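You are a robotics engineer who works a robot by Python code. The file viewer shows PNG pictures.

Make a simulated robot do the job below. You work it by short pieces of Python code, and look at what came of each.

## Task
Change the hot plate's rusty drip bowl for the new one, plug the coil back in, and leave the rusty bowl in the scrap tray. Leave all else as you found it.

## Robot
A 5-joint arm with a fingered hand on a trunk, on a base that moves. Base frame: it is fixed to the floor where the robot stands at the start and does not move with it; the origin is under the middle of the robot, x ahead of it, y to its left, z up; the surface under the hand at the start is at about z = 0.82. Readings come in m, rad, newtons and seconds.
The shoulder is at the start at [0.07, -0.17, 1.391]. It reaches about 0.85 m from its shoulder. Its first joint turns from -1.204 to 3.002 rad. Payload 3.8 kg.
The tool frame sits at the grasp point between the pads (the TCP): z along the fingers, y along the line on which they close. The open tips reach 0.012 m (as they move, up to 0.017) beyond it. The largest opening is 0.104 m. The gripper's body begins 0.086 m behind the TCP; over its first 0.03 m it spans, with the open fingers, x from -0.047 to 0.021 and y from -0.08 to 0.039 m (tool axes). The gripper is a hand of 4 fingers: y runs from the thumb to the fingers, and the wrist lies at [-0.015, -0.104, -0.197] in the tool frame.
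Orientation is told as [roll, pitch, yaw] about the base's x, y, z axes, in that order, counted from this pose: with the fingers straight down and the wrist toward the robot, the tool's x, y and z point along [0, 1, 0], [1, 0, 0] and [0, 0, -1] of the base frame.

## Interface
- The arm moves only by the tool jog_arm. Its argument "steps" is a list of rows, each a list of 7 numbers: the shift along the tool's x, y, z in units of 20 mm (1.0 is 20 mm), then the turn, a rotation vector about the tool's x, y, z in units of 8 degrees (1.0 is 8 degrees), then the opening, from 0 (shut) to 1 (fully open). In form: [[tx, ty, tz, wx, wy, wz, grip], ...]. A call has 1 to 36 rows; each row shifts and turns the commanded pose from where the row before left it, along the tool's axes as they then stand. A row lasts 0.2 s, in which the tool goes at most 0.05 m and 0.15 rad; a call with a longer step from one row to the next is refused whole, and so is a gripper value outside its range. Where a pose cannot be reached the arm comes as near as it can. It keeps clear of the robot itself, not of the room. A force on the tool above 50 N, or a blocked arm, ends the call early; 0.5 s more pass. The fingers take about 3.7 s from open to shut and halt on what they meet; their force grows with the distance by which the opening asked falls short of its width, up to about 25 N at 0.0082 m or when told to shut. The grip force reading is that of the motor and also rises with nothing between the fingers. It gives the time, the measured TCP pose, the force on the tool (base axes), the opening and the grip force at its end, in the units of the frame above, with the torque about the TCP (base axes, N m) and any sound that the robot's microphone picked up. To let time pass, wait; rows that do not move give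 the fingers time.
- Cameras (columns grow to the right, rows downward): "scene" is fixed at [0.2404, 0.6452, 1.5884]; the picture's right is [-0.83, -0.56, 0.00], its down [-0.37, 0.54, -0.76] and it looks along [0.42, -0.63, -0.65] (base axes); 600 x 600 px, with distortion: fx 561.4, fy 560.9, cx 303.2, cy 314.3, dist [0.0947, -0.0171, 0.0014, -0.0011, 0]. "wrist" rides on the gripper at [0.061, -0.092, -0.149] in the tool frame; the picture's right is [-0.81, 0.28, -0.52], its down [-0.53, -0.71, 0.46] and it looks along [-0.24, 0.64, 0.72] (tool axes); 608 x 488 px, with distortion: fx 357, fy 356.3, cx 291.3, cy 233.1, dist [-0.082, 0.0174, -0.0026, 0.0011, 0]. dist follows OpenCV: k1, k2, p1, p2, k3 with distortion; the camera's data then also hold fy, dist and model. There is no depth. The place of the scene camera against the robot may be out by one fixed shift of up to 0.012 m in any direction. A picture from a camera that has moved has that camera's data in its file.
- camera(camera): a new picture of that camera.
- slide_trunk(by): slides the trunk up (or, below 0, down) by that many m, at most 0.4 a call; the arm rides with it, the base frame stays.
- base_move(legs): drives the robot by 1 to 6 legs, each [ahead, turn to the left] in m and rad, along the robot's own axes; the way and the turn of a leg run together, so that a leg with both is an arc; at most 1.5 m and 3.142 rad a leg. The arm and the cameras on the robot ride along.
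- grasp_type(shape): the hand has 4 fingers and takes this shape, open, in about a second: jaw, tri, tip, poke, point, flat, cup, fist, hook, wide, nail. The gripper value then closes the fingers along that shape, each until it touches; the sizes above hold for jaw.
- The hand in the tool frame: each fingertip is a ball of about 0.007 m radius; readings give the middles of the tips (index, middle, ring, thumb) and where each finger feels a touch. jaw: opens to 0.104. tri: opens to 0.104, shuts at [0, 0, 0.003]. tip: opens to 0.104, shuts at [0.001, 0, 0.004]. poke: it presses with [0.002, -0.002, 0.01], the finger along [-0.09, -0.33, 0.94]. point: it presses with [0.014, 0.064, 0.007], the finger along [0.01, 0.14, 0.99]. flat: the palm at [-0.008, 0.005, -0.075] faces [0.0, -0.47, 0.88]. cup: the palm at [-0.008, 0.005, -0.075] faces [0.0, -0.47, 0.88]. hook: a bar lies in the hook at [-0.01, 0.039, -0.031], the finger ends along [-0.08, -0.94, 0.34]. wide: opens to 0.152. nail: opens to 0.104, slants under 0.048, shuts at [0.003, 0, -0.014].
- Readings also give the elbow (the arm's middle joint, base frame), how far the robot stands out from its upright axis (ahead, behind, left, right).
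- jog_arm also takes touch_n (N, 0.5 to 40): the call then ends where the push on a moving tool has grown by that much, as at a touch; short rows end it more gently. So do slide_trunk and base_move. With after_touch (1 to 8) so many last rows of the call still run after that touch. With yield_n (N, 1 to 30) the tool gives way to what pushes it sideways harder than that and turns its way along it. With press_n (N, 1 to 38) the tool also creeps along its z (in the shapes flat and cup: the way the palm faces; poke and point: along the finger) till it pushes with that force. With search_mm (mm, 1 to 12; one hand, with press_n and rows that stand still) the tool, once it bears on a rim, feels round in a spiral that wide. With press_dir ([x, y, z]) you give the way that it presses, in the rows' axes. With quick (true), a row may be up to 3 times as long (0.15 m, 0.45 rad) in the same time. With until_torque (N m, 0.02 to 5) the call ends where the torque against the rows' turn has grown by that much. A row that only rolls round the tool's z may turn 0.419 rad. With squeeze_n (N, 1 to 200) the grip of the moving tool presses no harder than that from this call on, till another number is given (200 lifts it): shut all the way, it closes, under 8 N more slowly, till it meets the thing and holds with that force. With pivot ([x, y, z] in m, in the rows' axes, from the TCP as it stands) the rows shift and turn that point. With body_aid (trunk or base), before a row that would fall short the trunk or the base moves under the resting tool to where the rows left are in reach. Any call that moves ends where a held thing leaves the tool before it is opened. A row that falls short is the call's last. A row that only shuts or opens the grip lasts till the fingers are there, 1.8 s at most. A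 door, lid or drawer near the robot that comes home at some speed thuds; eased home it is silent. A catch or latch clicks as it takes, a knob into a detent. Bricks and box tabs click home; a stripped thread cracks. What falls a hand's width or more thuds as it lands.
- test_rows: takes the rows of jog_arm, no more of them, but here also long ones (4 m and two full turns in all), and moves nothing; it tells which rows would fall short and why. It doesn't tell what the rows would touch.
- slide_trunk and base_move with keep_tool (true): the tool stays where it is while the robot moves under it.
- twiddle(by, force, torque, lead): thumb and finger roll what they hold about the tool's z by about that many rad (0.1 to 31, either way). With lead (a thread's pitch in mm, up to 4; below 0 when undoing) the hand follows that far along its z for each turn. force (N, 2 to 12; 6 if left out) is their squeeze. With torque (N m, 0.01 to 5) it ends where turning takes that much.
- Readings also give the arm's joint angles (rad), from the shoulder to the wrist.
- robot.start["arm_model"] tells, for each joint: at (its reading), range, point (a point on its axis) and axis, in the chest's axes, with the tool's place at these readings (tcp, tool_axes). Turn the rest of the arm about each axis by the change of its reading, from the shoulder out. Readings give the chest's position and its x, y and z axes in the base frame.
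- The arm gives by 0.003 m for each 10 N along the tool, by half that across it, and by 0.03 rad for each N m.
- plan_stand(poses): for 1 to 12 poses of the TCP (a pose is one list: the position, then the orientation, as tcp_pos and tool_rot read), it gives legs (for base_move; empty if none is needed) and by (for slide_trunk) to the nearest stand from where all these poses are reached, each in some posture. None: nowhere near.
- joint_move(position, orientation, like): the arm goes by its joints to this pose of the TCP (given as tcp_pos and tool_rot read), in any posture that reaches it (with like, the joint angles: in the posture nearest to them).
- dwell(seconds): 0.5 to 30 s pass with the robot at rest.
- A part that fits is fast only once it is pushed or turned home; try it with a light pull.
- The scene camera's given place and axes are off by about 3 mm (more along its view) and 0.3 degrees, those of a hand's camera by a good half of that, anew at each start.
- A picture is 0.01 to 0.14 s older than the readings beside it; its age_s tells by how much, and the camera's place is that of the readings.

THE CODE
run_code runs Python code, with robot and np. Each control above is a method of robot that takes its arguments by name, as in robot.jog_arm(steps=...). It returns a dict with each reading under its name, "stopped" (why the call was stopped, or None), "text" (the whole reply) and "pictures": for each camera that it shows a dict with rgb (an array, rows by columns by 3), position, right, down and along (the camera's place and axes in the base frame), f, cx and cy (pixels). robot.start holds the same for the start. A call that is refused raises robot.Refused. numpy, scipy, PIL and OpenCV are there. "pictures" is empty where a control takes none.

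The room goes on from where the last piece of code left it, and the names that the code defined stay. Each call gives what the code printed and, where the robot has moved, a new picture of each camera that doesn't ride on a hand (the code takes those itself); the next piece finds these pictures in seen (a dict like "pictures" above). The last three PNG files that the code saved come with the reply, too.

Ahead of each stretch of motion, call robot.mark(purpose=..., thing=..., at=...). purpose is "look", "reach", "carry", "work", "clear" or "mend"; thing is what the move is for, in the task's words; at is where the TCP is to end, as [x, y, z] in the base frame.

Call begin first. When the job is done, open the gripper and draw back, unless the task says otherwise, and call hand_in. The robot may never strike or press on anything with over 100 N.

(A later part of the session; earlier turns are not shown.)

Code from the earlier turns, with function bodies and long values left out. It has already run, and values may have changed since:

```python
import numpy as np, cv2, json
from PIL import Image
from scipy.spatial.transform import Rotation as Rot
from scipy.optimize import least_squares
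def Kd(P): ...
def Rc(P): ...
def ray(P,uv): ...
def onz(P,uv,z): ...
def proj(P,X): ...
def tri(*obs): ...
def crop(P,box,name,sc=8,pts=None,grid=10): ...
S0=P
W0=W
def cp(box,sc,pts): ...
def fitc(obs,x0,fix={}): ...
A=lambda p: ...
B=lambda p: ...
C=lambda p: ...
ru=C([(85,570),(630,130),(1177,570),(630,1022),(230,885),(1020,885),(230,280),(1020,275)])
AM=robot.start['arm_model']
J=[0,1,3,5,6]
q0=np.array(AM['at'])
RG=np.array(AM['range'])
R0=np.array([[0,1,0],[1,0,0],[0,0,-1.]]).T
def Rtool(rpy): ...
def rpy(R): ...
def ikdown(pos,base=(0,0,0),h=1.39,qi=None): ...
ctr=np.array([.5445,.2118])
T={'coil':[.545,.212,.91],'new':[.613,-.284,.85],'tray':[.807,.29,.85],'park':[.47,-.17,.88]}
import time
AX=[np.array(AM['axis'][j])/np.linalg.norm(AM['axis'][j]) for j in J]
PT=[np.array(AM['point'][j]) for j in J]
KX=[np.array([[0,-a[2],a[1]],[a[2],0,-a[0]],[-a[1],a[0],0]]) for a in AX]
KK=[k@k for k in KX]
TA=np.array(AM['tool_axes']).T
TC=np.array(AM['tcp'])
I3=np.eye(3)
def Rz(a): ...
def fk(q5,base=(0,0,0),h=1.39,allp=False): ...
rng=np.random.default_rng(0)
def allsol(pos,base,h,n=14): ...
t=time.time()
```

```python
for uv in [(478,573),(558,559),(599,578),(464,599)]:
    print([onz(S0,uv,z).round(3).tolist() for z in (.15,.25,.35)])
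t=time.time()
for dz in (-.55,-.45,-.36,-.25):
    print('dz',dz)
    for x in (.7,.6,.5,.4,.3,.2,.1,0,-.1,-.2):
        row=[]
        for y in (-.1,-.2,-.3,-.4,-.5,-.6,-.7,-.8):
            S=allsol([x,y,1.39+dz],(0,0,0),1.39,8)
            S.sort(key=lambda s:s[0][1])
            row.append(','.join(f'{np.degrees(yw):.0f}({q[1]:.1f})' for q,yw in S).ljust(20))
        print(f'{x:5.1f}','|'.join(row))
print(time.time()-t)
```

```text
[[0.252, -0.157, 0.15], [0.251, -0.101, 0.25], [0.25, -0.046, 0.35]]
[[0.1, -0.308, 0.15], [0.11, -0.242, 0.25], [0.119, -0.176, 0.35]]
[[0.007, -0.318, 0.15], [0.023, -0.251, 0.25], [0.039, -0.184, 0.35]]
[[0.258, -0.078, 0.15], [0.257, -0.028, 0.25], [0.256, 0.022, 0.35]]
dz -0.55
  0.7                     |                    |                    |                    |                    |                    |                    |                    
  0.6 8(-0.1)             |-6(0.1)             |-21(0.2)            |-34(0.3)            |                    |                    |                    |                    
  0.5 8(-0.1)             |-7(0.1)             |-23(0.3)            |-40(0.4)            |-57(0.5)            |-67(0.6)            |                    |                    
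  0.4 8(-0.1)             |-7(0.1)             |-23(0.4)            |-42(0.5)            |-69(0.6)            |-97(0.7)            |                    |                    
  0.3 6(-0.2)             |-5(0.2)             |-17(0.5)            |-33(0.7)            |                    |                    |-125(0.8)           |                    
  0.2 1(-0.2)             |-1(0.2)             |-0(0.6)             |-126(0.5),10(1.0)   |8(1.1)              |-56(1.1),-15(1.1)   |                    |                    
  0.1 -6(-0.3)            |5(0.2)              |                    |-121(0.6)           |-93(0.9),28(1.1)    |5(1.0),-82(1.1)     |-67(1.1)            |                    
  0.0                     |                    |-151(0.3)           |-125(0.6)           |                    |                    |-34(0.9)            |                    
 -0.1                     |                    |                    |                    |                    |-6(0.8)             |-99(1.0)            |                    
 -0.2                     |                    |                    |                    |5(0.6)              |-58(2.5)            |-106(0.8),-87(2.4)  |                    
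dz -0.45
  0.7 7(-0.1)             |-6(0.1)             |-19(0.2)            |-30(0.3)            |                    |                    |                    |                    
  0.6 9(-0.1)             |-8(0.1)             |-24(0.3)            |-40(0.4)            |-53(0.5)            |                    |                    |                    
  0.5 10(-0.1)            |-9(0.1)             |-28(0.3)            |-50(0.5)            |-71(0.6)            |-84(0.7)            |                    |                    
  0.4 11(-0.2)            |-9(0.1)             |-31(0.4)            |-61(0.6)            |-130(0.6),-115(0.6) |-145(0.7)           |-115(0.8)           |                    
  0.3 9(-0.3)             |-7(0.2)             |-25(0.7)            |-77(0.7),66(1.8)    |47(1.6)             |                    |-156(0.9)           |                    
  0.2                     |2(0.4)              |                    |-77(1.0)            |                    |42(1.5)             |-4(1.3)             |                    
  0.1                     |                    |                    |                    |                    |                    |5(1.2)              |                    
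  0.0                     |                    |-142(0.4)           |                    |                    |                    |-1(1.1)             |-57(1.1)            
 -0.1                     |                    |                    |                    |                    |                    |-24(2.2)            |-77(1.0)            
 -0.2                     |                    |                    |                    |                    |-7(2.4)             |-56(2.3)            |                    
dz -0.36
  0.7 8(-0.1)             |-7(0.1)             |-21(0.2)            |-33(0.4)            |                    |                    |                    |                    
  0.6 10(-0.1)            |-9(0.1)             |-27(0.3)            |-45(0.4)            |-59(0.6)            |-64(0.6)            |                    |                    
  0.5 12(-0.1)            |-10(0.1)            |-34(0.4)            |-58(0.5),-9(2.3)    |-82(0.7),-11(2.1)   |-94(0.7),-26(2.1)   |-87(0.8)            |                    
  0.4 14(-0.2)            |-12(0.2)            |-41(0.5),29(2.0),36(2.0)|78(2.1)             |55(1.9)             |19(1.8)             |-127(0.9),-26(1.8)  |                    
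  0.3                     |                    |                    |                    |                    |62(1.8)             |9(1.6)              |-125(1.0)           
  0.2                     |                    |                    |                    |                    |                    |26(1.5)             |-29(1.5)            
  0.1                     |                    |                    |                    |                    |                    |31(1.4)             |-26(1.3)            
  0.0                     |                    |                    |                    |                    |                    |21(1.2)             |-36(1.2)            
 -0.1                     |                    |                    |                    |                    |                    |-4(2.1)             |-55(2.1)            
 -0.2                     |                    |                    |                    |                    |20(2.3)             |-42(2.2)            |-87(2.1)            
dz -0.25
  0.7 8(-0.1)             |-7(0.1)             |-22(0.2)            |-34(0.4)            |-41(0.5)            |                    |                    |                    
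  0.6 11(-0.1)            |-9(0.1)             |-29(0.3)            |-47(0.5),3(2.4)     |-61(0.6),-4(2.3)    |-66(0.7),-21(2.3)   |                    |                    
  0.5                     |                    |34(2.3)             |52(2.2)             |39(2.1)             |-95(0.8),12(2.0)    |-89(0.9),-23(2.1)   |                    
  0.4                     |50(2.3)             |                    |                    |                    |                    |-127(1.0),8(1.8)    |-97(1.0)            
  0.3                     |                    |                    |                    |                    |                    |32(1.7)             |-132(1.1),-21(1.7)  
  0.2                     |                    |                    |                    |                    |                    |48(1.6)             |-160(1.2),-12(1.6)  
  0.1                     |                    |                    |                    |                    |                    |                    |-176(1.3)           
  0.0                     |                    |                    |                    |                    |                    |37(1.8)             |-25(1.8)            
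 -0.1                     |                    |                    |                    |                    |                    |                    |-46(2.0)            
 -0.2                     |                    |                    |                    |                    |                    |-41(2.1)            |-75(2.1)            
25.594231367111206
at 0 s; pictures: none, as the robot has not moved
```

```python
QA=np.array([.3,.3,1.5,-1.2,.4])
for uv in [(3,468),(120,600),(65,410),(290,230)]: print('bench',onz(S0,uv,.82))
T={'coil':[.545,.212,.905],'coilup':[.545,.212,.99],'tray':[.80,.285,.84],'park':[.755,.09,.855],'new':[.613,-.284,.85],'newup':[.613,-.284,.96]}
for b in [(0.04,.15,48),(0.04,.2,38),(0.04,.25,28),(0.04,.28,22),(0.04,.32,12)]:
    for h in (1.39,1.34,1.30,1.26):
        out=[]
        for n,p in T.items():
            qi=QA if n[:3]!='new' else np.array([1.,.8,1.,-1.,2.])
            q,e,y=ikdown(np.array(p),(b[0],b[1],np.radians(b[2])),h,qi)
            out.append(f'{n} '+(f'y={np.degrees(y):.0f} {q.round(1).tolist()}' if e<1e-3 else f'X{e:.3f}'))
        print(b,h,' | '.join(out))
```

```text
bench [0.9203 0.4709 0.82  ]
bench [0.6184 0.5078 0.82  ]
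bench [0.9371 0.3458 0.82  ]
bench [ 0.9491 -0.3443  0.82  ]
(0.04, 0.15, 48) 1.39 coil y=13 [-0.3, 0.5, 2.0, -1.2, 0.9] | coilup y=0 [-0.2, 0.6, 2.3, -1.7, 1.1] | tray y=7 [0.7, 0.4, 0.4, -0.6, 0.5] | park y=-37 [0.2, 0.6, 1.1, -1.2, 1.4] | new X0.084 | newup X0.096
(0.04, 0.15, 48) 1.34 coil y=6 [-0.3, 0.5, 2.2, -1.5, 1.0] | coilup y=-7 [-0.1, 0.6, 2.3, -1.9, 1.1] | tray y=2 [0.6, 0.4, 0.8, -0.9, 0.6] | park y=-52 [0.3, 0.7, 1.2, -1.5, 1.5] | new X0.096 | newup X0.086
(0.04, 0.15, 48) 1.3 coil y=-1 [-0.2, 0.6, 2.3, -1.7, 1.1] | coilup X0.016 | tray y=-0 [0.6, 0.5, 1.0, -1.1, 0.7] | park y=-63 [0.3, 0.7, 1.2, -1.7, 1.7] | new X0.098 | newup X0.071
(0.04, 0.15, 48) 1.26 coil y=-7 [-0.1, 0.6, 2.3, -1.9, 1.1] | coilup X0.041 | tray y=-3 [0.6, 0.5, 1.1, -1.2, 0.7] | park y=-73 [0.4, 0.7, 1.2, -1.9, 1.7] | new X0.093 | newup X0.052
(0.04, 0.2, 38) 1.39 coil y=10 [-0.2, 0.4, 2.0, -1.2, 0.7] | coilup y=2 [-0.1, 0.5, 2.2, -1.6, 0.8] | tray X0.003 | park y=-26 [0.3, 0.6, 1.1, -1.0, 1.0] | new X0.045 | newup X0.042
(0.04, 0.2, 38) 1.34 coil y=5 [-0.2, 0.4, 2.2, -1.4, 0.8] | coilup y=-4 [-0.0, 0.5, 2.3, -1.9, 0.9] | tray y=5 [0.7, 0.3, 0.7, -0.8, 0.4] | park y=-33 [0.3, 0.6, 1.2, -1.3, 1.2] | new X0.048 | newup X0.031
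(0.04, 0.2, 38) 1.3 coil y=1 [-0.1, 0.5, 2.3, -1.6, 0.8] | coilup X0.005 | tray y=3 [0.6, 0.4, 0.9, -1.0, 0.5] | park y=-40 [0.3, 0.6, 1.3, -1.4, 1.2] | new X0.045 | newup X0.017
(0.04, 0.2, 38) 1.26 coil y=-3 [-0.0, 0.5, 2.3, -1.8, 0.9] | coilup X0.030 | tray y=1 [0.6, 0.4, 1.1, -1.2, 0.5] | park y=-45 [0.3, 0.7, 1.4, -1.6, 1.3] | new X0.038 | newup X0.001
(0.04, 0.25, 28) 1.39 coil y=6 [-0.2, 0.3, 2.0, -1.2, 0.5] | coilup y=1 [-0.1, 0.4, 2.2, -1.6, 0.6] | tray X0.012 | park y=-21 [0.4, 0.5, 1.0, -0.9, 0.8] | new X0.011 | newup y=-126 [0.8, 1.0, 0.1, -1.3, 1.8]
(0.04, 0.25, 28) 1.34 coil y=3 [-0.1, 0.3, 2.1, -1.4, 0.6] | coilup y=-3 [0.0, 0.4, 2.3, -1.8, 0.6] | tray y=6 [0.8, 0.2, 0.6, -0.8, 0.3] | park y=-26 [0.4, 0.5, 1.2, -1.1, 0.8] | new X0.003 | newup y=-136 [0.8, 1.0, 0.2, -1.6, 1.9]
(0.04, 0.25, 28) 1.3 coil y=0 [-0.1, 0.4, 2.2, -1.6, 0.6] | coilup y=-6 [0.1, 0.4, 2.4, -2.0, 0.6] | tray y=5 [0.7, 0.2, 0.8, -0.9, 0.3] | park y=-29 [0.4, 0.5, 1.3, -1.3, 0.9] | new y=-121 [0.8, 0.9, 0.1, -1.3, 1.8] | newup y=-142 [0.9, 1.0, 0.3, -1.7, 2.0]
(0.04, 0.25, 28) 1.26 coil y=-3 [0.0, 0.4, 2.3, -1.8, 0.6] | coilup X0.021 | tray y=4 [0.7, 0.2, 1.0, -1.1, 0.3] | park y=-33 [0.4, 0.6, 1.4, -1.4, 0.9] | new y=-131 [0.8, 1.0, 0.1, -1.4, 1.9] | newup y=-145 [0.9, 1.1, 0.4, -1.8, 2.0]
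(0.04, 0.28, 22) 1.39 coil y=4 [-0.1, 0.3, 2.0, -1.2, 0.4] | coilup y=-0 [-0.0, 0.3, 2.2, -1.6, 0.5] | tray X0.019 | park y=-19 [0.5, 0.4, 0.9, -0.8, 0.6] | new X0.008 | newup y=-115 [0.7, 0.9, 0.3, -1.3, 1.7]
(0.04, 0.28, 22) 1.34 coil y=1 [-0.1, 0.3, 2.1, -1.4, 0.5] | coilup y=-3 [0.1, 0.3, 2.3, -1.8, 0.5] | tray y=7 [0.8, 0.2, 0.5, -0.7, 0.2] | park y=-23 [0.5, 0.4, 1.1, -1.1, 0.7] | new y=-99 [0.7, 0.9, 0.2, -1.0, 1.5] | newup y=-123 [0.8, 0.9, 0.4, -1.5, 1.7]
(0.04, 0.28, 22) 1.3 coil y=-1 [-0.0, 0.3, 2.2, -1.6, 0.5] | coilup y=-5 [0.2, 0.3, 2.3, -1.9, 0.5] | tray y=6 [0.8, 0.2, 0.8, -0.9, 0.2] | park y=-26 [0.5, 0.5, 1.2, -1.2, 0.7] | new y=-110 [0.7, 0.9, 0.3, -1.2, 1.6] | newup y=-128 [0.8, 1.0, 0.5, -1.7, 1.8]
(0.04, 0.28, 22) 1.26 coil y=-3 [0.0, 0.3, 2.3, -1.7, 0.5] | coilup X0.015 | tray y=5 [0.7, 0.2, 0.9, -1.0, 0.2] | park y=-28 [0.5, 0.5, 1.3, -1.3, 0.8] | new y=-119 [0.7, 0.9, 0.4, -1.4, 1.7] | newup y=-129 [0.8, 1.0, 0.6, -1.8, 1.7]
(0.04, 0.32, 12) 1.39 coil y=2 [-0.0, 0.1, 1.9, -1.2, 0.2] | coilup y=-0 [0.0, 0.2, 2.1, -1.5, 0.3] | tray X0.035 | park y=-16 [0.7, 0.3, 0.6, -0.7, 0.4] | new X0.023 | newup y=-89 [0.7, 0.8, 0.5, -1.2, 1.3]
(0.04, 0.32, 12) 1.34 coil y=1 [-0.0, 0.1, 2.0, -1.4, 0.2] | coilup y=-2 [0.1, 0.2, 2.2, -1.7, 0.3] | tray X0.011 | park y=-19 [0.6, 0.3, 0.9, -0.9, 0.4] | new X0.001 | newup y=-96 [0.7, 0.9, 0.7, -1.4, 1.3]
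(0.04, 0.32, 12) 1.3 coil y=-1 [0.0, 0.2, 2.1, -1.5, 0.3] | coilup y=-3 [0.2, 0.2, 2.3, -1.9, 0.3] | tray y=7 [0.9, 0.0, 0.5, -0.7, 0.0] | park y=-20 [0.6, 0.3, 1.1, -1.1, 0.5] | new y=-85 [0.7, 0.8, 0.5, -1.0, 1.2] | newup y=-99 [0.7, 0.9, 0.7, -1.5, 1.3]
(0.04, 0.32, 12) 1.26 coil y=-2 [0.1, 0.2, 2.2, -1.7, 0.3] | coilup X0.004 | tray y=7 [0.9, 0.1, 0.7, -0.9, 0.1] | park y=-22 [0.6, 0.3, 1.2, -1.2, 0.5] | new y=-92 [0.7, 0.8, 0.6, -1.2, 1.3] | newup y=-100 [0.7, 0.9, 0.8, -1.6, 1.3]
at 0 s; pictures: none, as the robot has not moved
```

```python
BS=(0.03,0.22,np.radians(33))
qa,e,y=ikdown(np.array([.545,.212,1.0]),BS,1.39,QA);print(qa,e,y)
for s_ in np.linspace(0,1,9):
    p,R,pts=fk(q0[J]*(1-s_)+qa*s_,BS,1.39,True);print(p,np.degrees(rpy(R)).round(),pts[2])
def show(r):
    global L
    L=r;print(r['text']);return r
def wr(name=None,sc=2):
    W=robot.camera(camera='wrist')['pictures']['wrist']
    if name: Image.fromarray(W['rgb']).resize((608*sc,488*sc),Image.BICUBIC).save(name)
    return W
robot.mark(purpose='reach',thing='coil',at=[.545,.212,.905])
show(robot.base_move(legs=[[0,1.435]]))
W1=wr('w.png')
```

```text
[-0.0629  0.3999  2.2223 -1.6319  0.7022] 7.971612719699613e-09 0.008290130114063477
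[0.6369 0.1421 1.028 ] [-0.  0. 33.] [ 0.4678 -0.0515  1.4657]
[0.6575 0.1119 1.0409] [-3. -9. 27.] [ 0.4354 -0.1057  1.4366]
[0.6656 0.0859 1.0458] [ -6. -15.  21.] [ 0.4    -0.1448  1.3934]
[0.6626 0.0688 1.0421] [ -7. -18.  14.] [ 0.3651 -0.166   1.3392]
[0.6502 0.065  1.0314] [ -7. -19.   8.] [ 0.3335 -0.1675  1.2787]
[0.6307 0.0774 1.0168] [ -7. -17.   2.] [ 0.307  -0.1488  1.2168]
[0.606  0.1072 1.0032] [ -5. -13.  -1.] [ 0.2864 -0.1112  1.1591]
[0.5773 0.1533 0.996 ] [-3. -7. -2.] [ 0.2716 -0.0568  1.1108]
[0.545 0.212 1.   ] [ 0. -0.  0.] [0.2612 0.0106 1.0761]
clock: 3.8
tcp_pos: [0.4494, 0.4157, 1.0284]
tool_rot: [0.001, 0.002, 1.451]
wrist_force: [0.0, -0.1, -0.2]
torque: [-0.01, 0.03, 0.03]
grip_width: 0.1037
gripper_force: 0.2
shape: jaw
fingertips: [[0.0061, 0.058, 0.0026], [-0.0114, 0.0591, 0.0035], [-0.0277, 0.0592, 0.0001], [-0.0001, -0.0585, 0.0016]]
joint angles: [-0.927, 2.08, 0.0, 1.899, 0.0, -0.328, 2.08]
elbow: [0.4907, 0.161, 1.4683]
trunk travel left (down, up): [-0.843, 0.097]
robot x, y, heading: [0.0002, -0.0002, 1.449]
stands out: [0.543, 0.272, 0.309, 0.54]
chest position: [0.0001, 0.0003, 1.3909]
chest axes: [[0.1218, 0.9926, -0.0005], [-0.9926, 0.1218, -0.0001], [-0.0001, 0.0005, 1.0]]
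at 4 s; pictures: scene, w.png
```

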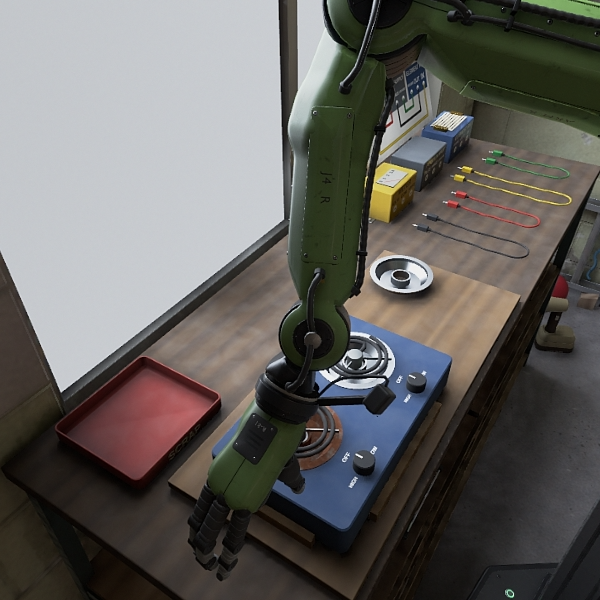

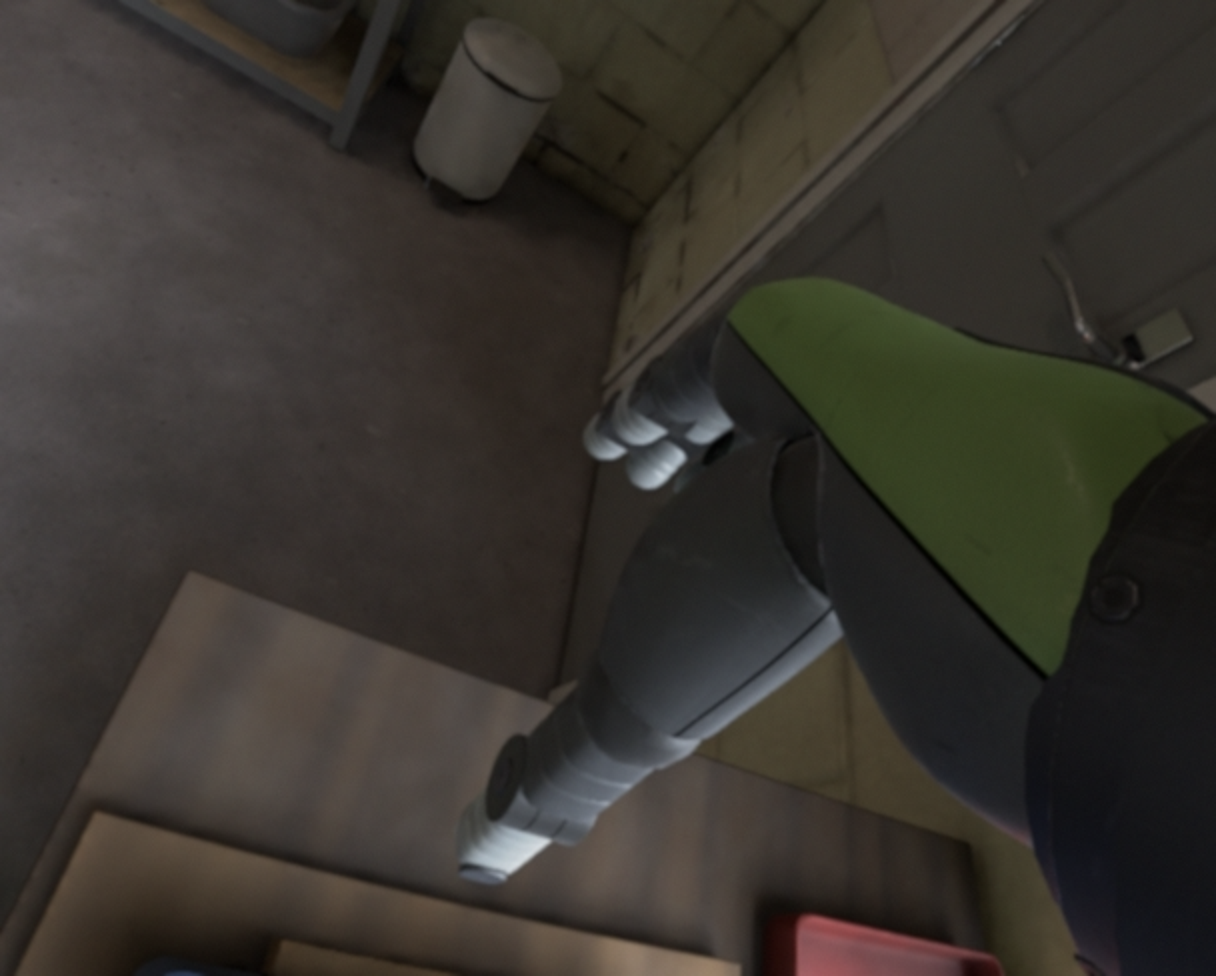

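```python
print(onz(W1,(95,286),.82),onz(W1,(2,463),.82))
show(robot.base_move(legs=[[0.222,0],[0,-0.865]]))
W2=wr('w.png')
```

```text
[0.3491 0.4605 0.82  ] [0.3517 0.3098 0.82  ]
clock: 7.8
tcp_pos: [0.6358, 0.1458, 1.0287]
tool_rot: [0.002, 0.001, 0.588]
wrist_force: [0.4, -0.6, 0.1]
torque: [-0.04, 0.01, 0.01]
grip_width: 0.1037
gripper_force: 0.0
shape: jaw
fingertips: [[0.0061, 0.058, 0.0026], [-0.0114, 0.0591, 0.0035], [-0.0277, 0.0592, 0.0001], [-0.0001, -0.0585, 0.0016]]
joint angles: [-0.927, 2.079, 0.0, 1.899, 0.0, -0.326, 2.08]
elbow: [0.4696, -0.0515, 1.4647]
trunk travel left (down, up): [-0.843, 0.097]
robot x, y, heading: [0.0278, 0.2182, 0.589]
stands out: [0.543, 0.272, 0.309, 0.54]
chest position: [0.0269, 0.2159, 1.3902]
chest axes: [[0.8322, 0.5545, -0.0003], [-0.5545, 0.8322, 0.0], [0.0003, 0.0001, 1.0]]
at 8 s; pictures: scene, w.png
```

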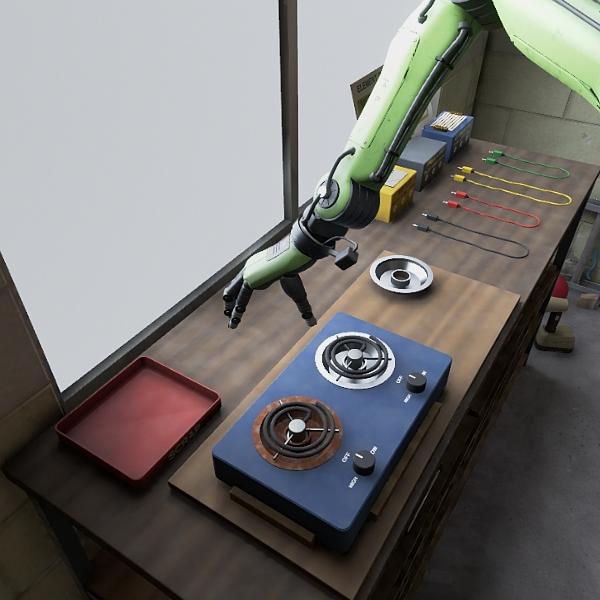

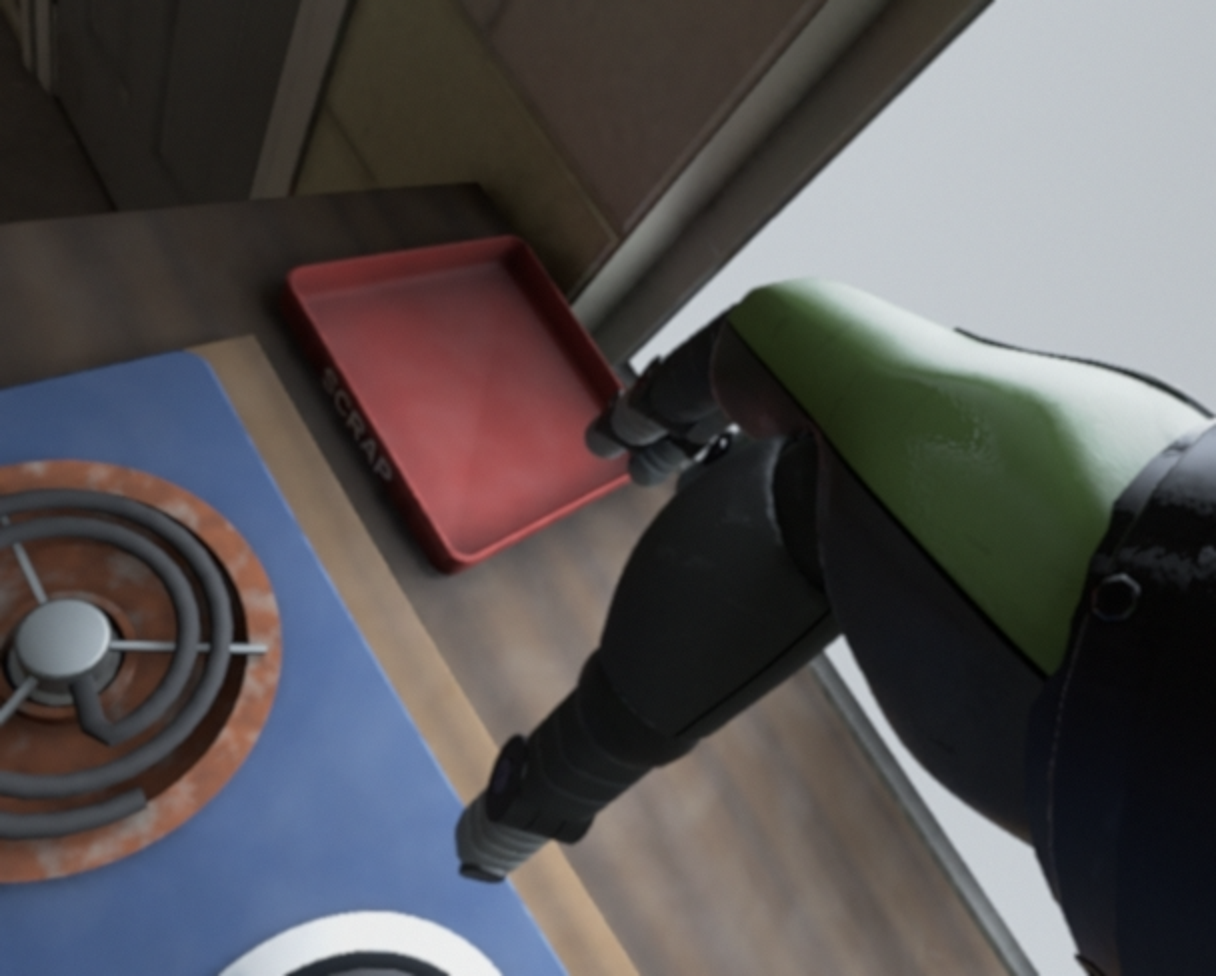

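```python
S2=seen['scene']
H=lambda p:[(x/2-.25,y/2-.25) for x,y in p]
hubS=C([(625,490)])[0]
print('hub',tri((S0,hubS),(W2,H([(63,639)])[0])))
print('arm1 end',tri((S0,C([(418,180)])[0]),(W2,H([(265,649)])[0])))
print('rim',fitc([(S0,ru),(W2,H([(60,459),(200,502),(282,640),(240,780),(130,858),(10,884)]))],[.545,.21,.9,.068]))
print('board',tri((S0,(168,481)),(W2,H([(254,335)])[0])))
print('tray',tri((S0,(220,397)),(W2,H([(457,563)])[0])),tri((S0,(56,428)),(W2,H([(518,238)])[0])),tri((S0,(137,481)),(W2,H([(289,272)])[0])))
BS=(0.0275,0.217,0.588)
hub=tri((S0,hubS),(W2,H([(63,639)])[0]))[0]
def q7(q): return [q[0],q[1],0,q[2],0,q[3],q[4]]
pa=np.array([hub[0],hub[1],0.99])
qa,e,y=ikdown(pa,BS,1.39,QA);print(qa,e,y)
robot.mark(purpose='reach',thing='coil',at=[hub[0],hub[1],hub[2]-.005])
show(robot.joint_move(position=pa.tolist(),orientation=[0,0,float(y)],like=q7(qa)))
show(robot.grasp_type(shape='tip'))
W3=wr('w.png')
```

```text
hub (array([0.5415, 0.2173, 0.92  ]), [0.0002, 0.0002])
arm1 end (array([0.5944, 0.1883, 0.9153]), [0.0005, 0.0005])
rim (array([0.5414, 0.217 , 0.9081, 0.0677]), 0.00083)
board (array([0.68  , 0.3585, 0.8415]), [0.0014, 0.0014])
tray (array([0.7158, 0.1961, 0.8505]), [0.0003, 0.0003]) (array([0.8881, 0.3903, 0.8552]), [0.0011, 0.0011]) (array([0.7112, 0.3875, 0.8531]), [0.0014, 0.0014])
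[-0.08    0.3899  2.2019 -1.5859  0.6814] 6.012275124176129e-09 0.04608509850184692
clock: 11.9
tcp_pos: [0.5407, 0.2174, 0.9901]
tool_rot: [0.0, 0.001, 0.047]
wrist_force: [0.1, 0.1, 0.0]
torque: [0.01, -0.01, -0.02]
grip_width: 0.1037
gripper_force: 0.1
shape: jaw
fingertips: [[0.0061, 0.058, 0.0026], [-0.0114, 0.0591, 0.0035], [-0.0277, 0.0592, 0.0001], [-0.0001, -0.0585, 0.0016]]
joint angles: [-0.079, 0.387, 0.0, 2.201, 0.0, -1.587, 0.679]
elbow: [0.256, 0.0068, 1.0756]
trunk travel left (down, up): [-0.843, 0.097]
robot x, y, heading: [0.0278, 0.2182, 0.589]
stands out: [0.492, 0.272, 0.309, 0.364]
chest position: [0.0268, 0.2156, 1.3902]
chest axes: [[0.8317, 0.5552, -0.0001], [-0.5552, 0.8317, 0.0002], [0.0002, -0.0001, 1.0]]
clock: 12.8
tcp_pos: [0.5407, 0.2172, 0.9901]
tool_rot: [0.0, 0.001, 0.047]
wrist_force: [0.0, -0.4, -0.8]
torque: [-0.01, 0.0, -0.01]
grip_width: 0.1036
gripper_force: 0.1
shape: tip
fingertips: [[-0.0005, 0.0575, 0.0026], [-0.0089, -0.0024, -0.046], [-0.0254, -0.0078, -0.0506], [-0.0001, -0.0585, 0.0016]]
joint angles: [-0.079, 0.387, 0.0, 2.201, 0.0, -1.585, 0.681]
elbow: [0.256, 0.0068, 1.0756]
trunk travel left (down, up): [-0.843, 0.097]
robot x, y, heading: [0.0278, 0.2182, 0.589]
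stands out: [0.489, 0.272, 0.309, 0.365]
chest position: [0.0267, 0.2156, 1.3902]
chest axes: [[0.8317, 0.5552, 0.0], [-0.5552, 0.8317, 0.0002], [0.0001, -0.0001, 1.0]]
at 13 s; pictures: scene, w.png
```

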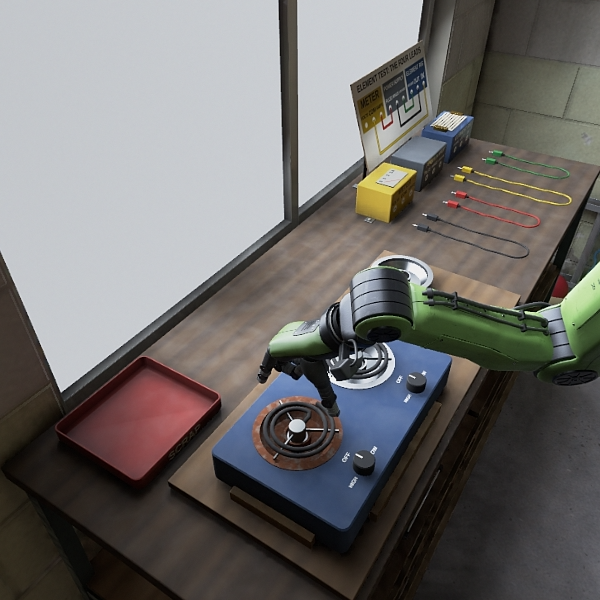

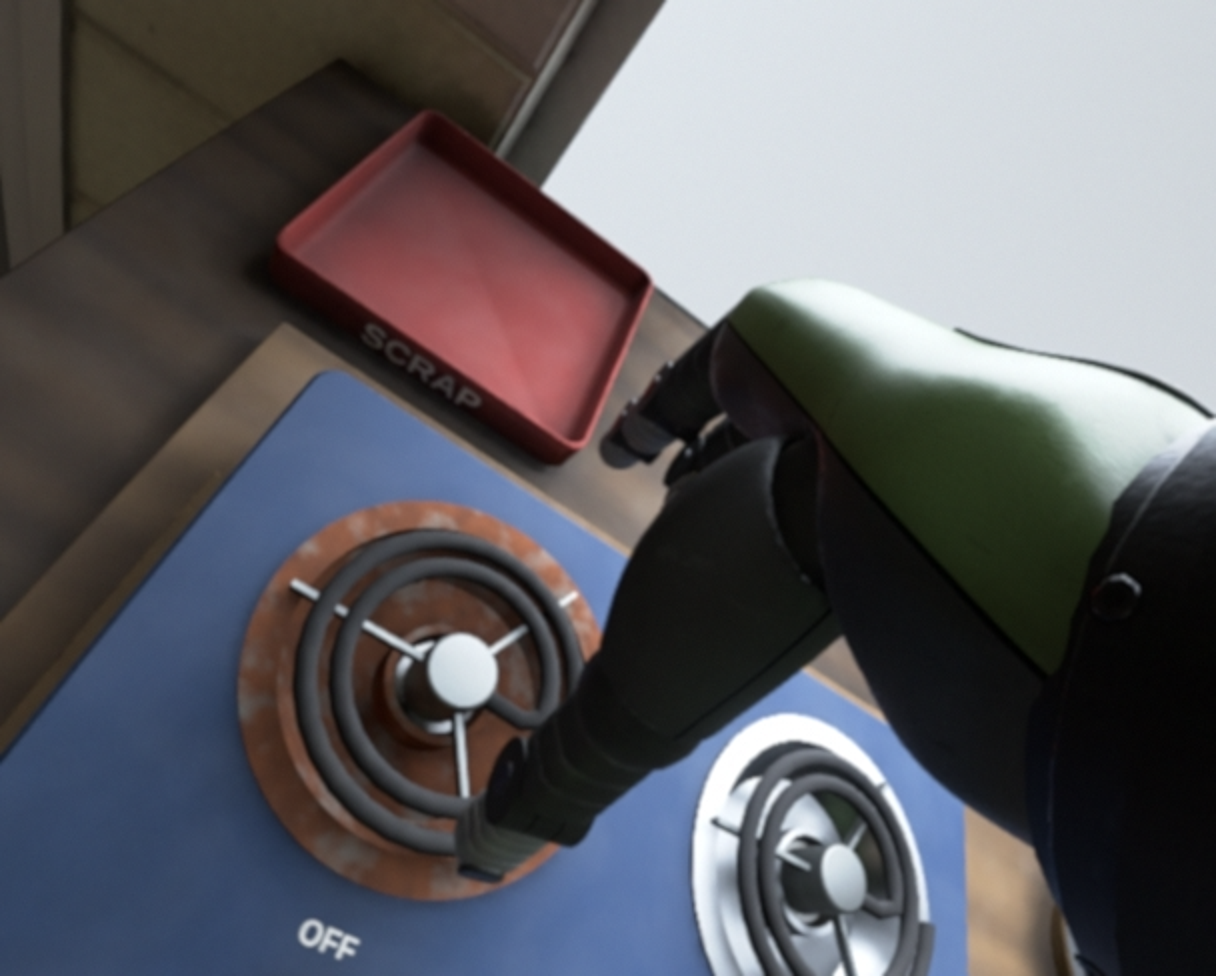

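```python
S3=seen['scene']
crop(W3,(180,295,285,390),'a.png',11)
crop(W2,(0,280,90,370),'b.png',11)
h2=H([(63,639)])[0];h3=H([(461.5,671)])[0]
print(tri((W2,h2),(W3,h3)),tri((S0,hubS),(W3,h3)),tri((S0,hubS),(W2,h2),(W3,h3)))
r2=H([(60,459),(200,502),(282,640),(240,780),(130,858),(10,884)]);r3=H([(237,695),(420,501),(290,555),(540,545),(600,630),(300,845),(440,900),(520,875)])
print('rim',fitc([(W2,r2),(W3,r3)],[.545,.21,.9,.068]),fitc([(W3,r3)],[.545,.21,.9,.068],{3:.068}))
print('arm1',tri((W2,H([(265,649)])[0]),(W3,H([(577,595)])[0])))
print('board',tri((W2,H([(254,335)])[0]),(W3,H([(284,322)])[0])))
print('bench',tri((W2,H([(477,182)])[0]),(W3,H([(340,58)])[0]),(W1,H([(970,843)])[0])))
print('tray',tri((W2,H([(457,563)])[0]),(W3,H([(578,449)])[0])),tri((W2,H([(518,238)])[0]),(W3,H([(428,112)])[0])),tri((W2,H([(289,272)])[0]),(W3,H([(278,241)])[0])))
print({k:v for k,v in W3.items() if k!='rgb'})
```

```text
(array([0.5423, 0.2187, 0.9163]), [0.0004, 0.0004]) (array([0.5383, 0.2215, 0.9265]), [0.0, 0.0]) (array([0.5415, 0.2181, 0.9194]), [0.0011, 0.0006, 0.0015])
rim (array([0.5431, 0.2182, 0.9035, 0.0687]), 0.00078) (array([0.5425, 0.2191, 0.9057, 0.068 ]), 0.00031)
arm1 (array([0.5959, 0.1891, 0.9118]), [0.0001, 0.0001])
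board (array([0.6839, 0.3623, 0.8361]), [0.0002, 0.0002])
bench (array([0.9268, 0.4789, 0.8175]), [0.0006, 0.0004, 0.0008])
tray (array([0.718 , 0.1971, 0.8486]), [0.0009, 0.0009]) (array([0.9006, 0.3979, 0.8447]), [0.0007, 0.0007]) (array([0.7145, 0.3903, 0.8499]), [0.0003, 0.0003])
{'position': array([0.4483, 0.2749, 1.1392]), 'right': array([ 0.3145, -0.7971,  0.5154]), 'down': array([-0.6876, -0.5656, -0.4553]), 'along': array([ 0.6545, -0.2111, -0.726 ]), 'f': 357.0, 'cx': 291.3, 'cy': 233.1, 'fy': 356.3, 'dist': array([-0.082 ,  0.0174, -0.0026,  0.0011,  0.    ]), 'model': 'radial', 'age_s': 0.041}
at 13 s; pictures: a.png, b.png
```

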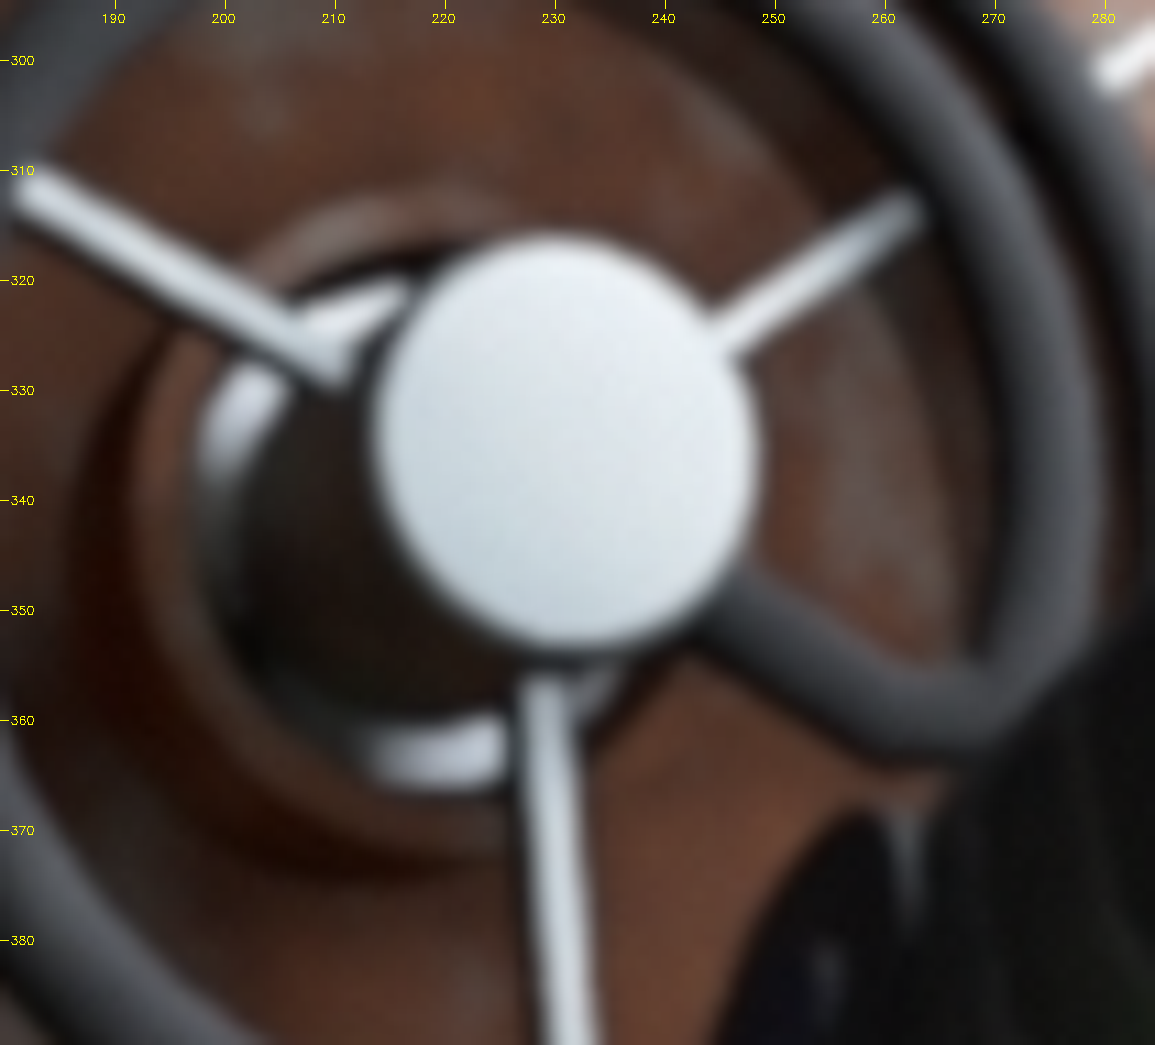

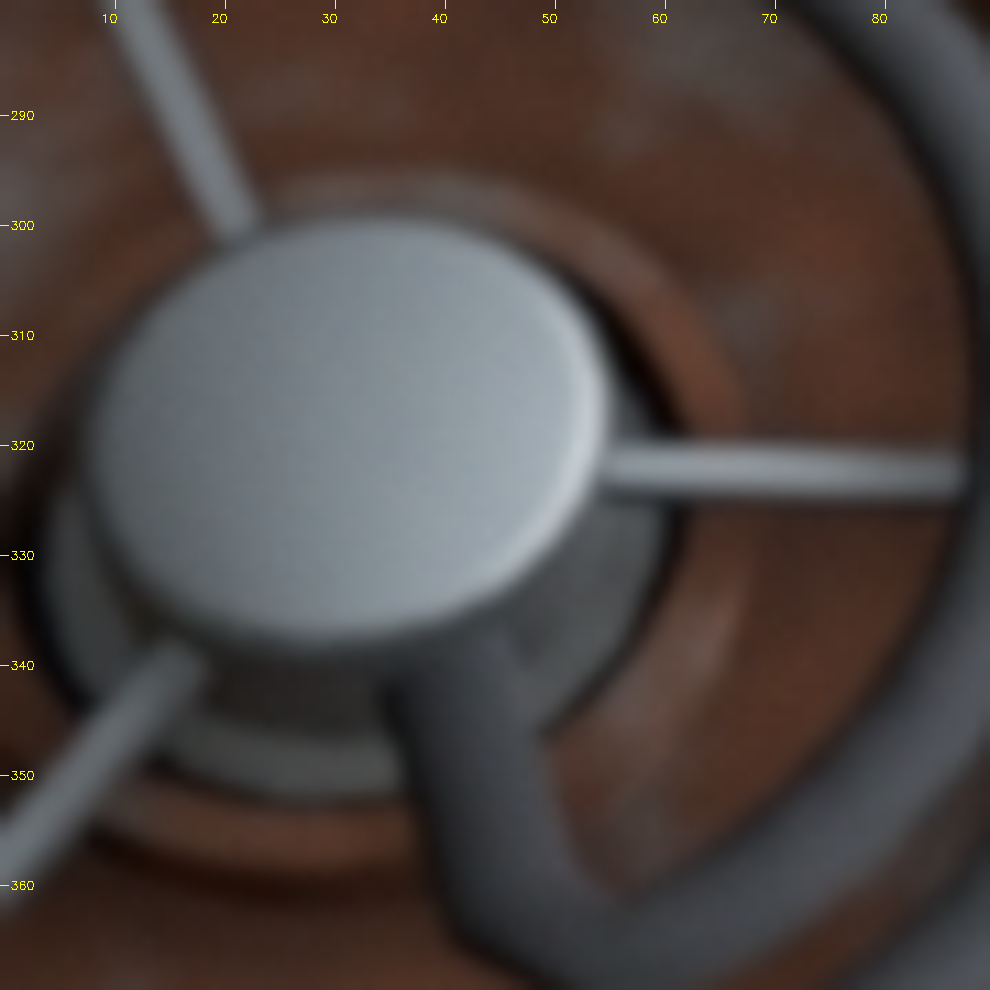

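```python
from scipy.interpolate import PchipInterpolator
def curq(): return np.array(L['joint angles'])[J]
def curbase():
    c=L['chest position'];a=np.array(L['chest axes'])[0];return (c[0],c[1],np.arctan2(a[1],a[0])),c[2]
def rows_for(pts,grips,keepyaw=False):
    p=np.array(L['tcp_pos']);R=Rtool(L['tool_rot']);q=curq();b,h=curbase();rows=[];worst=0
    for X,g in zip(pts,grips):
        if keepyaw: Rn=R
        else:
            q,e,y=ikdown(np.array(X),b,h,q);worst=max(worst,e);Rn=Rtool([0,0,y])
        d=R.T@(np.array(X)-p)/.02;w=Rot.from_matrix(R.T@Rn).as_rotvec()/np.radians(8)
        rows.append([float(v) for v in (*d,*w,g)]);p=np.array(X);R=Rn
    assert worst<.003,worst
    return rows
def path(wps,n,r=.03):
    W=[np.array(L['tcp_pos'])]+[np.array(w,float) for w in wps];D=[W[0]]
    for i in range(1,len(W)-1):
        a=W[i-1]-W[i];b=W[i+1]-W[i];la,lb=np.linalg.norm(a),np.linalg.norm(b)
        A_=W[i]+a/la*min(r,la*.5);B_=W[i]+b/lb*min(r,lb*.5)
        D+=[(1-t)**2*A_+2*t*(1-t)*W[i]+t*t*B_ for t in np.linspace(0,1,12)]
    D=np.array(D+[W[-1]]);s=np.r_[0,np.cumsum(np.linalg.norm(np.diff(D,axis=0),axis=1))]
    u=np.arange(1,n+1)/n;u=(.75*(3*u*u-2*u**3)+.25*u)*s[-1]
    return np.array([np.interp(u,s,D[:,k]) for k in range(3)]).T
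def go(wps,n,grip,r=.03,keepyaw=False,hold=0,**kw):
    pts=path(wps,n,r);g=[grip]*n if np.isscalar(grip) else grip
    rows=rows_for(pts,g,keepyaw)+[[0,0,0,0,0,0,g[-1]]]*hold
    return show(robot.jog_arm(steps=rows,**kw))
go([[.542,.219,.934]],12,.038/.104)
W4=wr('w.png')
def tips(): return np.array(L['tcp_pos'])+np.array(L['fingertips'])@Rtool(L['tool_rot']).T
crop(W4,(160,210,340,370),'a.png',7,pts=proj(W4,np.r_[tips()[[0,3]],[[.5423,.2187,.9165]]]))
```

```text
clock: 15.6
tcp_pos: [0.5431, 0.22, 0.9344]
tool_rot: [0.002, 0.0, 0.132]
wrist_force: [0.5, -0.4, 0.0]
torque: [-0.02, 0.0, 0.01]
grip_width: 0.036
gripper_force: 0.1
shape: tip
fingertips: [[0.0001, 0.0263, 0.004], [-0.0097, -0.004, -0.0466], [-0.0252, -0.0069, -0.0551], [0.0009, -0.027, 0.0033]]
joint angles: [-0.143, 0.356, 0.0, 2.053, 0.0, -1.346, 0.609]
elbow: [0.2316, 0.0069, 1.0661]
joints allow a turn about the tool's z of: [0.0, 0.0]
trunk travel left (down, up): [-0.843, 0.097]
robot x, y, heading: [0.0278, 0.2182, 0.589]
stands out: [0.48, 0.272, 0.309, 0.352]
chest position: [0.0268, 0.2156, 1.3902]
chest axes: [[0.8317, 0.5552, -0.0001], [-0.5552, 0.8317, 0.0002], [0.0001, -0.0001, 1.0]]
at 16 s; pictures: scene, w.png, a.png
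```

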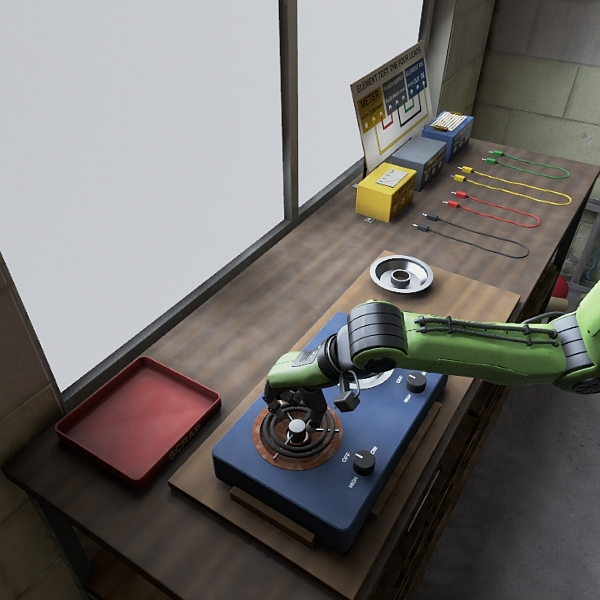

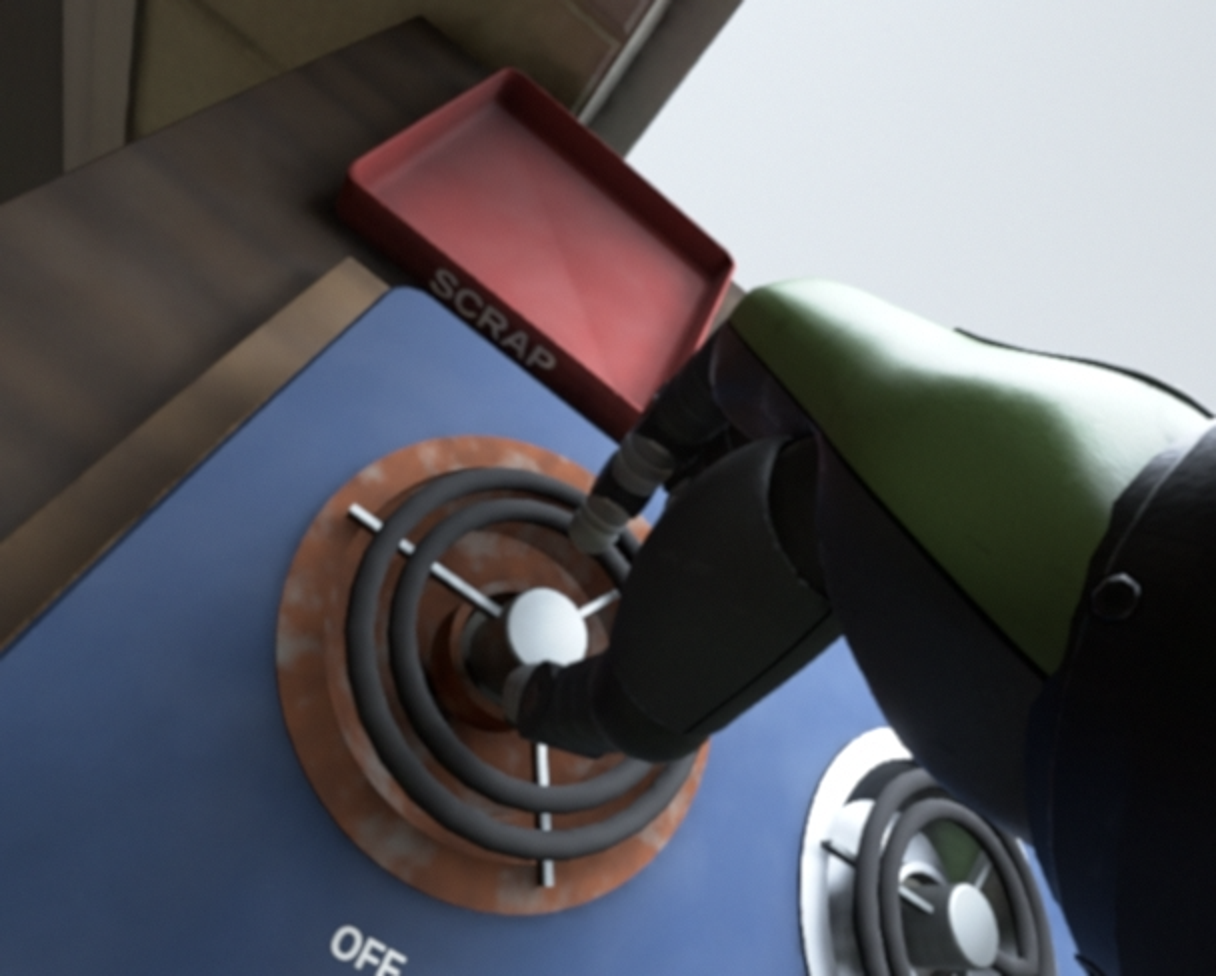

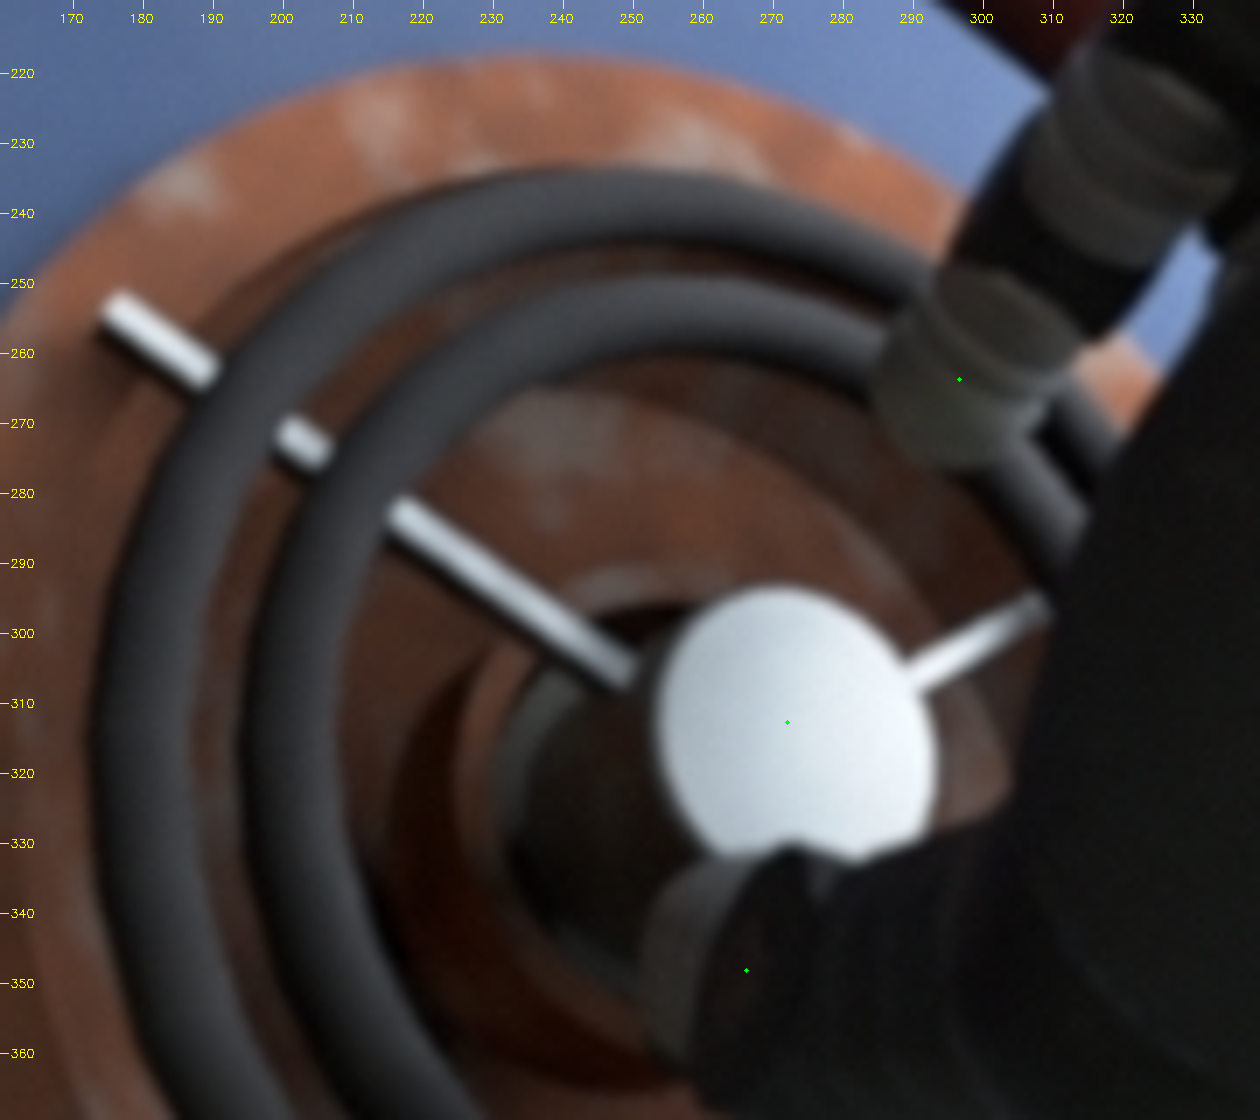

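```python
D4=lambda p:cp((160,210),7,p);D3=lambda p:cp((180,295),11,p);D2=lambda p:cp((0,280),11,p)
e4=D4([(658,715),(690,627),(780,586),(870,620),(936,760),(922,828),(710,848)])
e3=D3([(373,430),(555,233),(760,450),(575,652),(425,290),(700,300),(430,585),(710,590)])
e2=D2([(88,445),(375,216),(610,400),(320,643),(180,280),(540,268),(520,575)])
print(fitc([(W2,e2),(W3,e3),(W4,e4)],[.542,.218,.916,.0125]),fitc([(W2,e2),(W4,e4)],[.542,.218,.916,.0125]),fitc([(W3,e3),(W4,e4)],[.542,.218,.916,.0125]))
r4=H([(277,650),(310,525),(380,458),(470,435),(580,463),(330,810),(420,888),(525,914),(640,875),(708,760)])
print(fitc([(W2,r2),(W3,r3),(W4,r4)],[.545,.21,.9,.068]),fitc([(W4,r4)],[.545,.21,.9,.068],{3:.068}))
a3=onz(W4,D4([(110,300)])[0],.911);a3i=onz(W4,D4([(630,670)])[0],.911);a2=onz(W4,H([(549,886)])[0],.911);a2i=onz(W4,H([(542,745)])[0],.911);a1=onz(W4,D4([(1040,603)])[0],.911);a1i=onz(W4,D4([(915,680)])[0],.911)
print(a3,a3i,a2,a2i,a1,a1i)
print(tips())
print(robot.test_rows(steps=[[0,0,1,0,0,.6,.36]])['text'])
crop(seen['scene'],(245,360,365,480),'a.png',10,pts=proj(seen['scene'],np.r_[tips()[[0,3]],[[.5423,.2187,.9165]]]))
```

```text
(array([0.5423, 0.2184, 0.9177, 0.0125]), 0.00065) (array([0.5418, 0.2181, 0.918 , 0.0124]), 0.00054) (array([0.5449, 0.2168, 0.9123, 0.0128]), 0.00069)
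(array([0.5421, 0.2177, 0.9051, 0.0685]), 0.00093) (array([0.5405, 0.2174, 0.907 , 0.068 ]), 0.00028)
[0.5393 0.2799 0.911 ] [0.5408 0.2305 0.911 ] [0.4877 0.185  0.911 ] [0.5163 0.2023 0.911 ] [0.5707 0.2016 0.911 ] [0.5563 0.2089 0.911 ]
[[0.5692 0.2236 0.9304]
 [0.5404 0.2098 0.981 ]
 [0.5396 0.194  0.9894]
 [0.5162 0.2173 0.9311]]
would fall short: row 1 (row 1: the arm can't take that pose from this posture; short by 0.016 m and 0.07 rad; no clear posture reaches the last pose from here; with body_aid the robot looks for a place from which the rows are in reach)
fingertips at the last pose, as now bent (base frame): [[0.569, 0.22, 0.91], [0.539, 0.21, 0.961], [0.537, 0.194, 0.969], [0.516, 0.218, 0.911]]
at 16 s; pictures: scene, a.png
```

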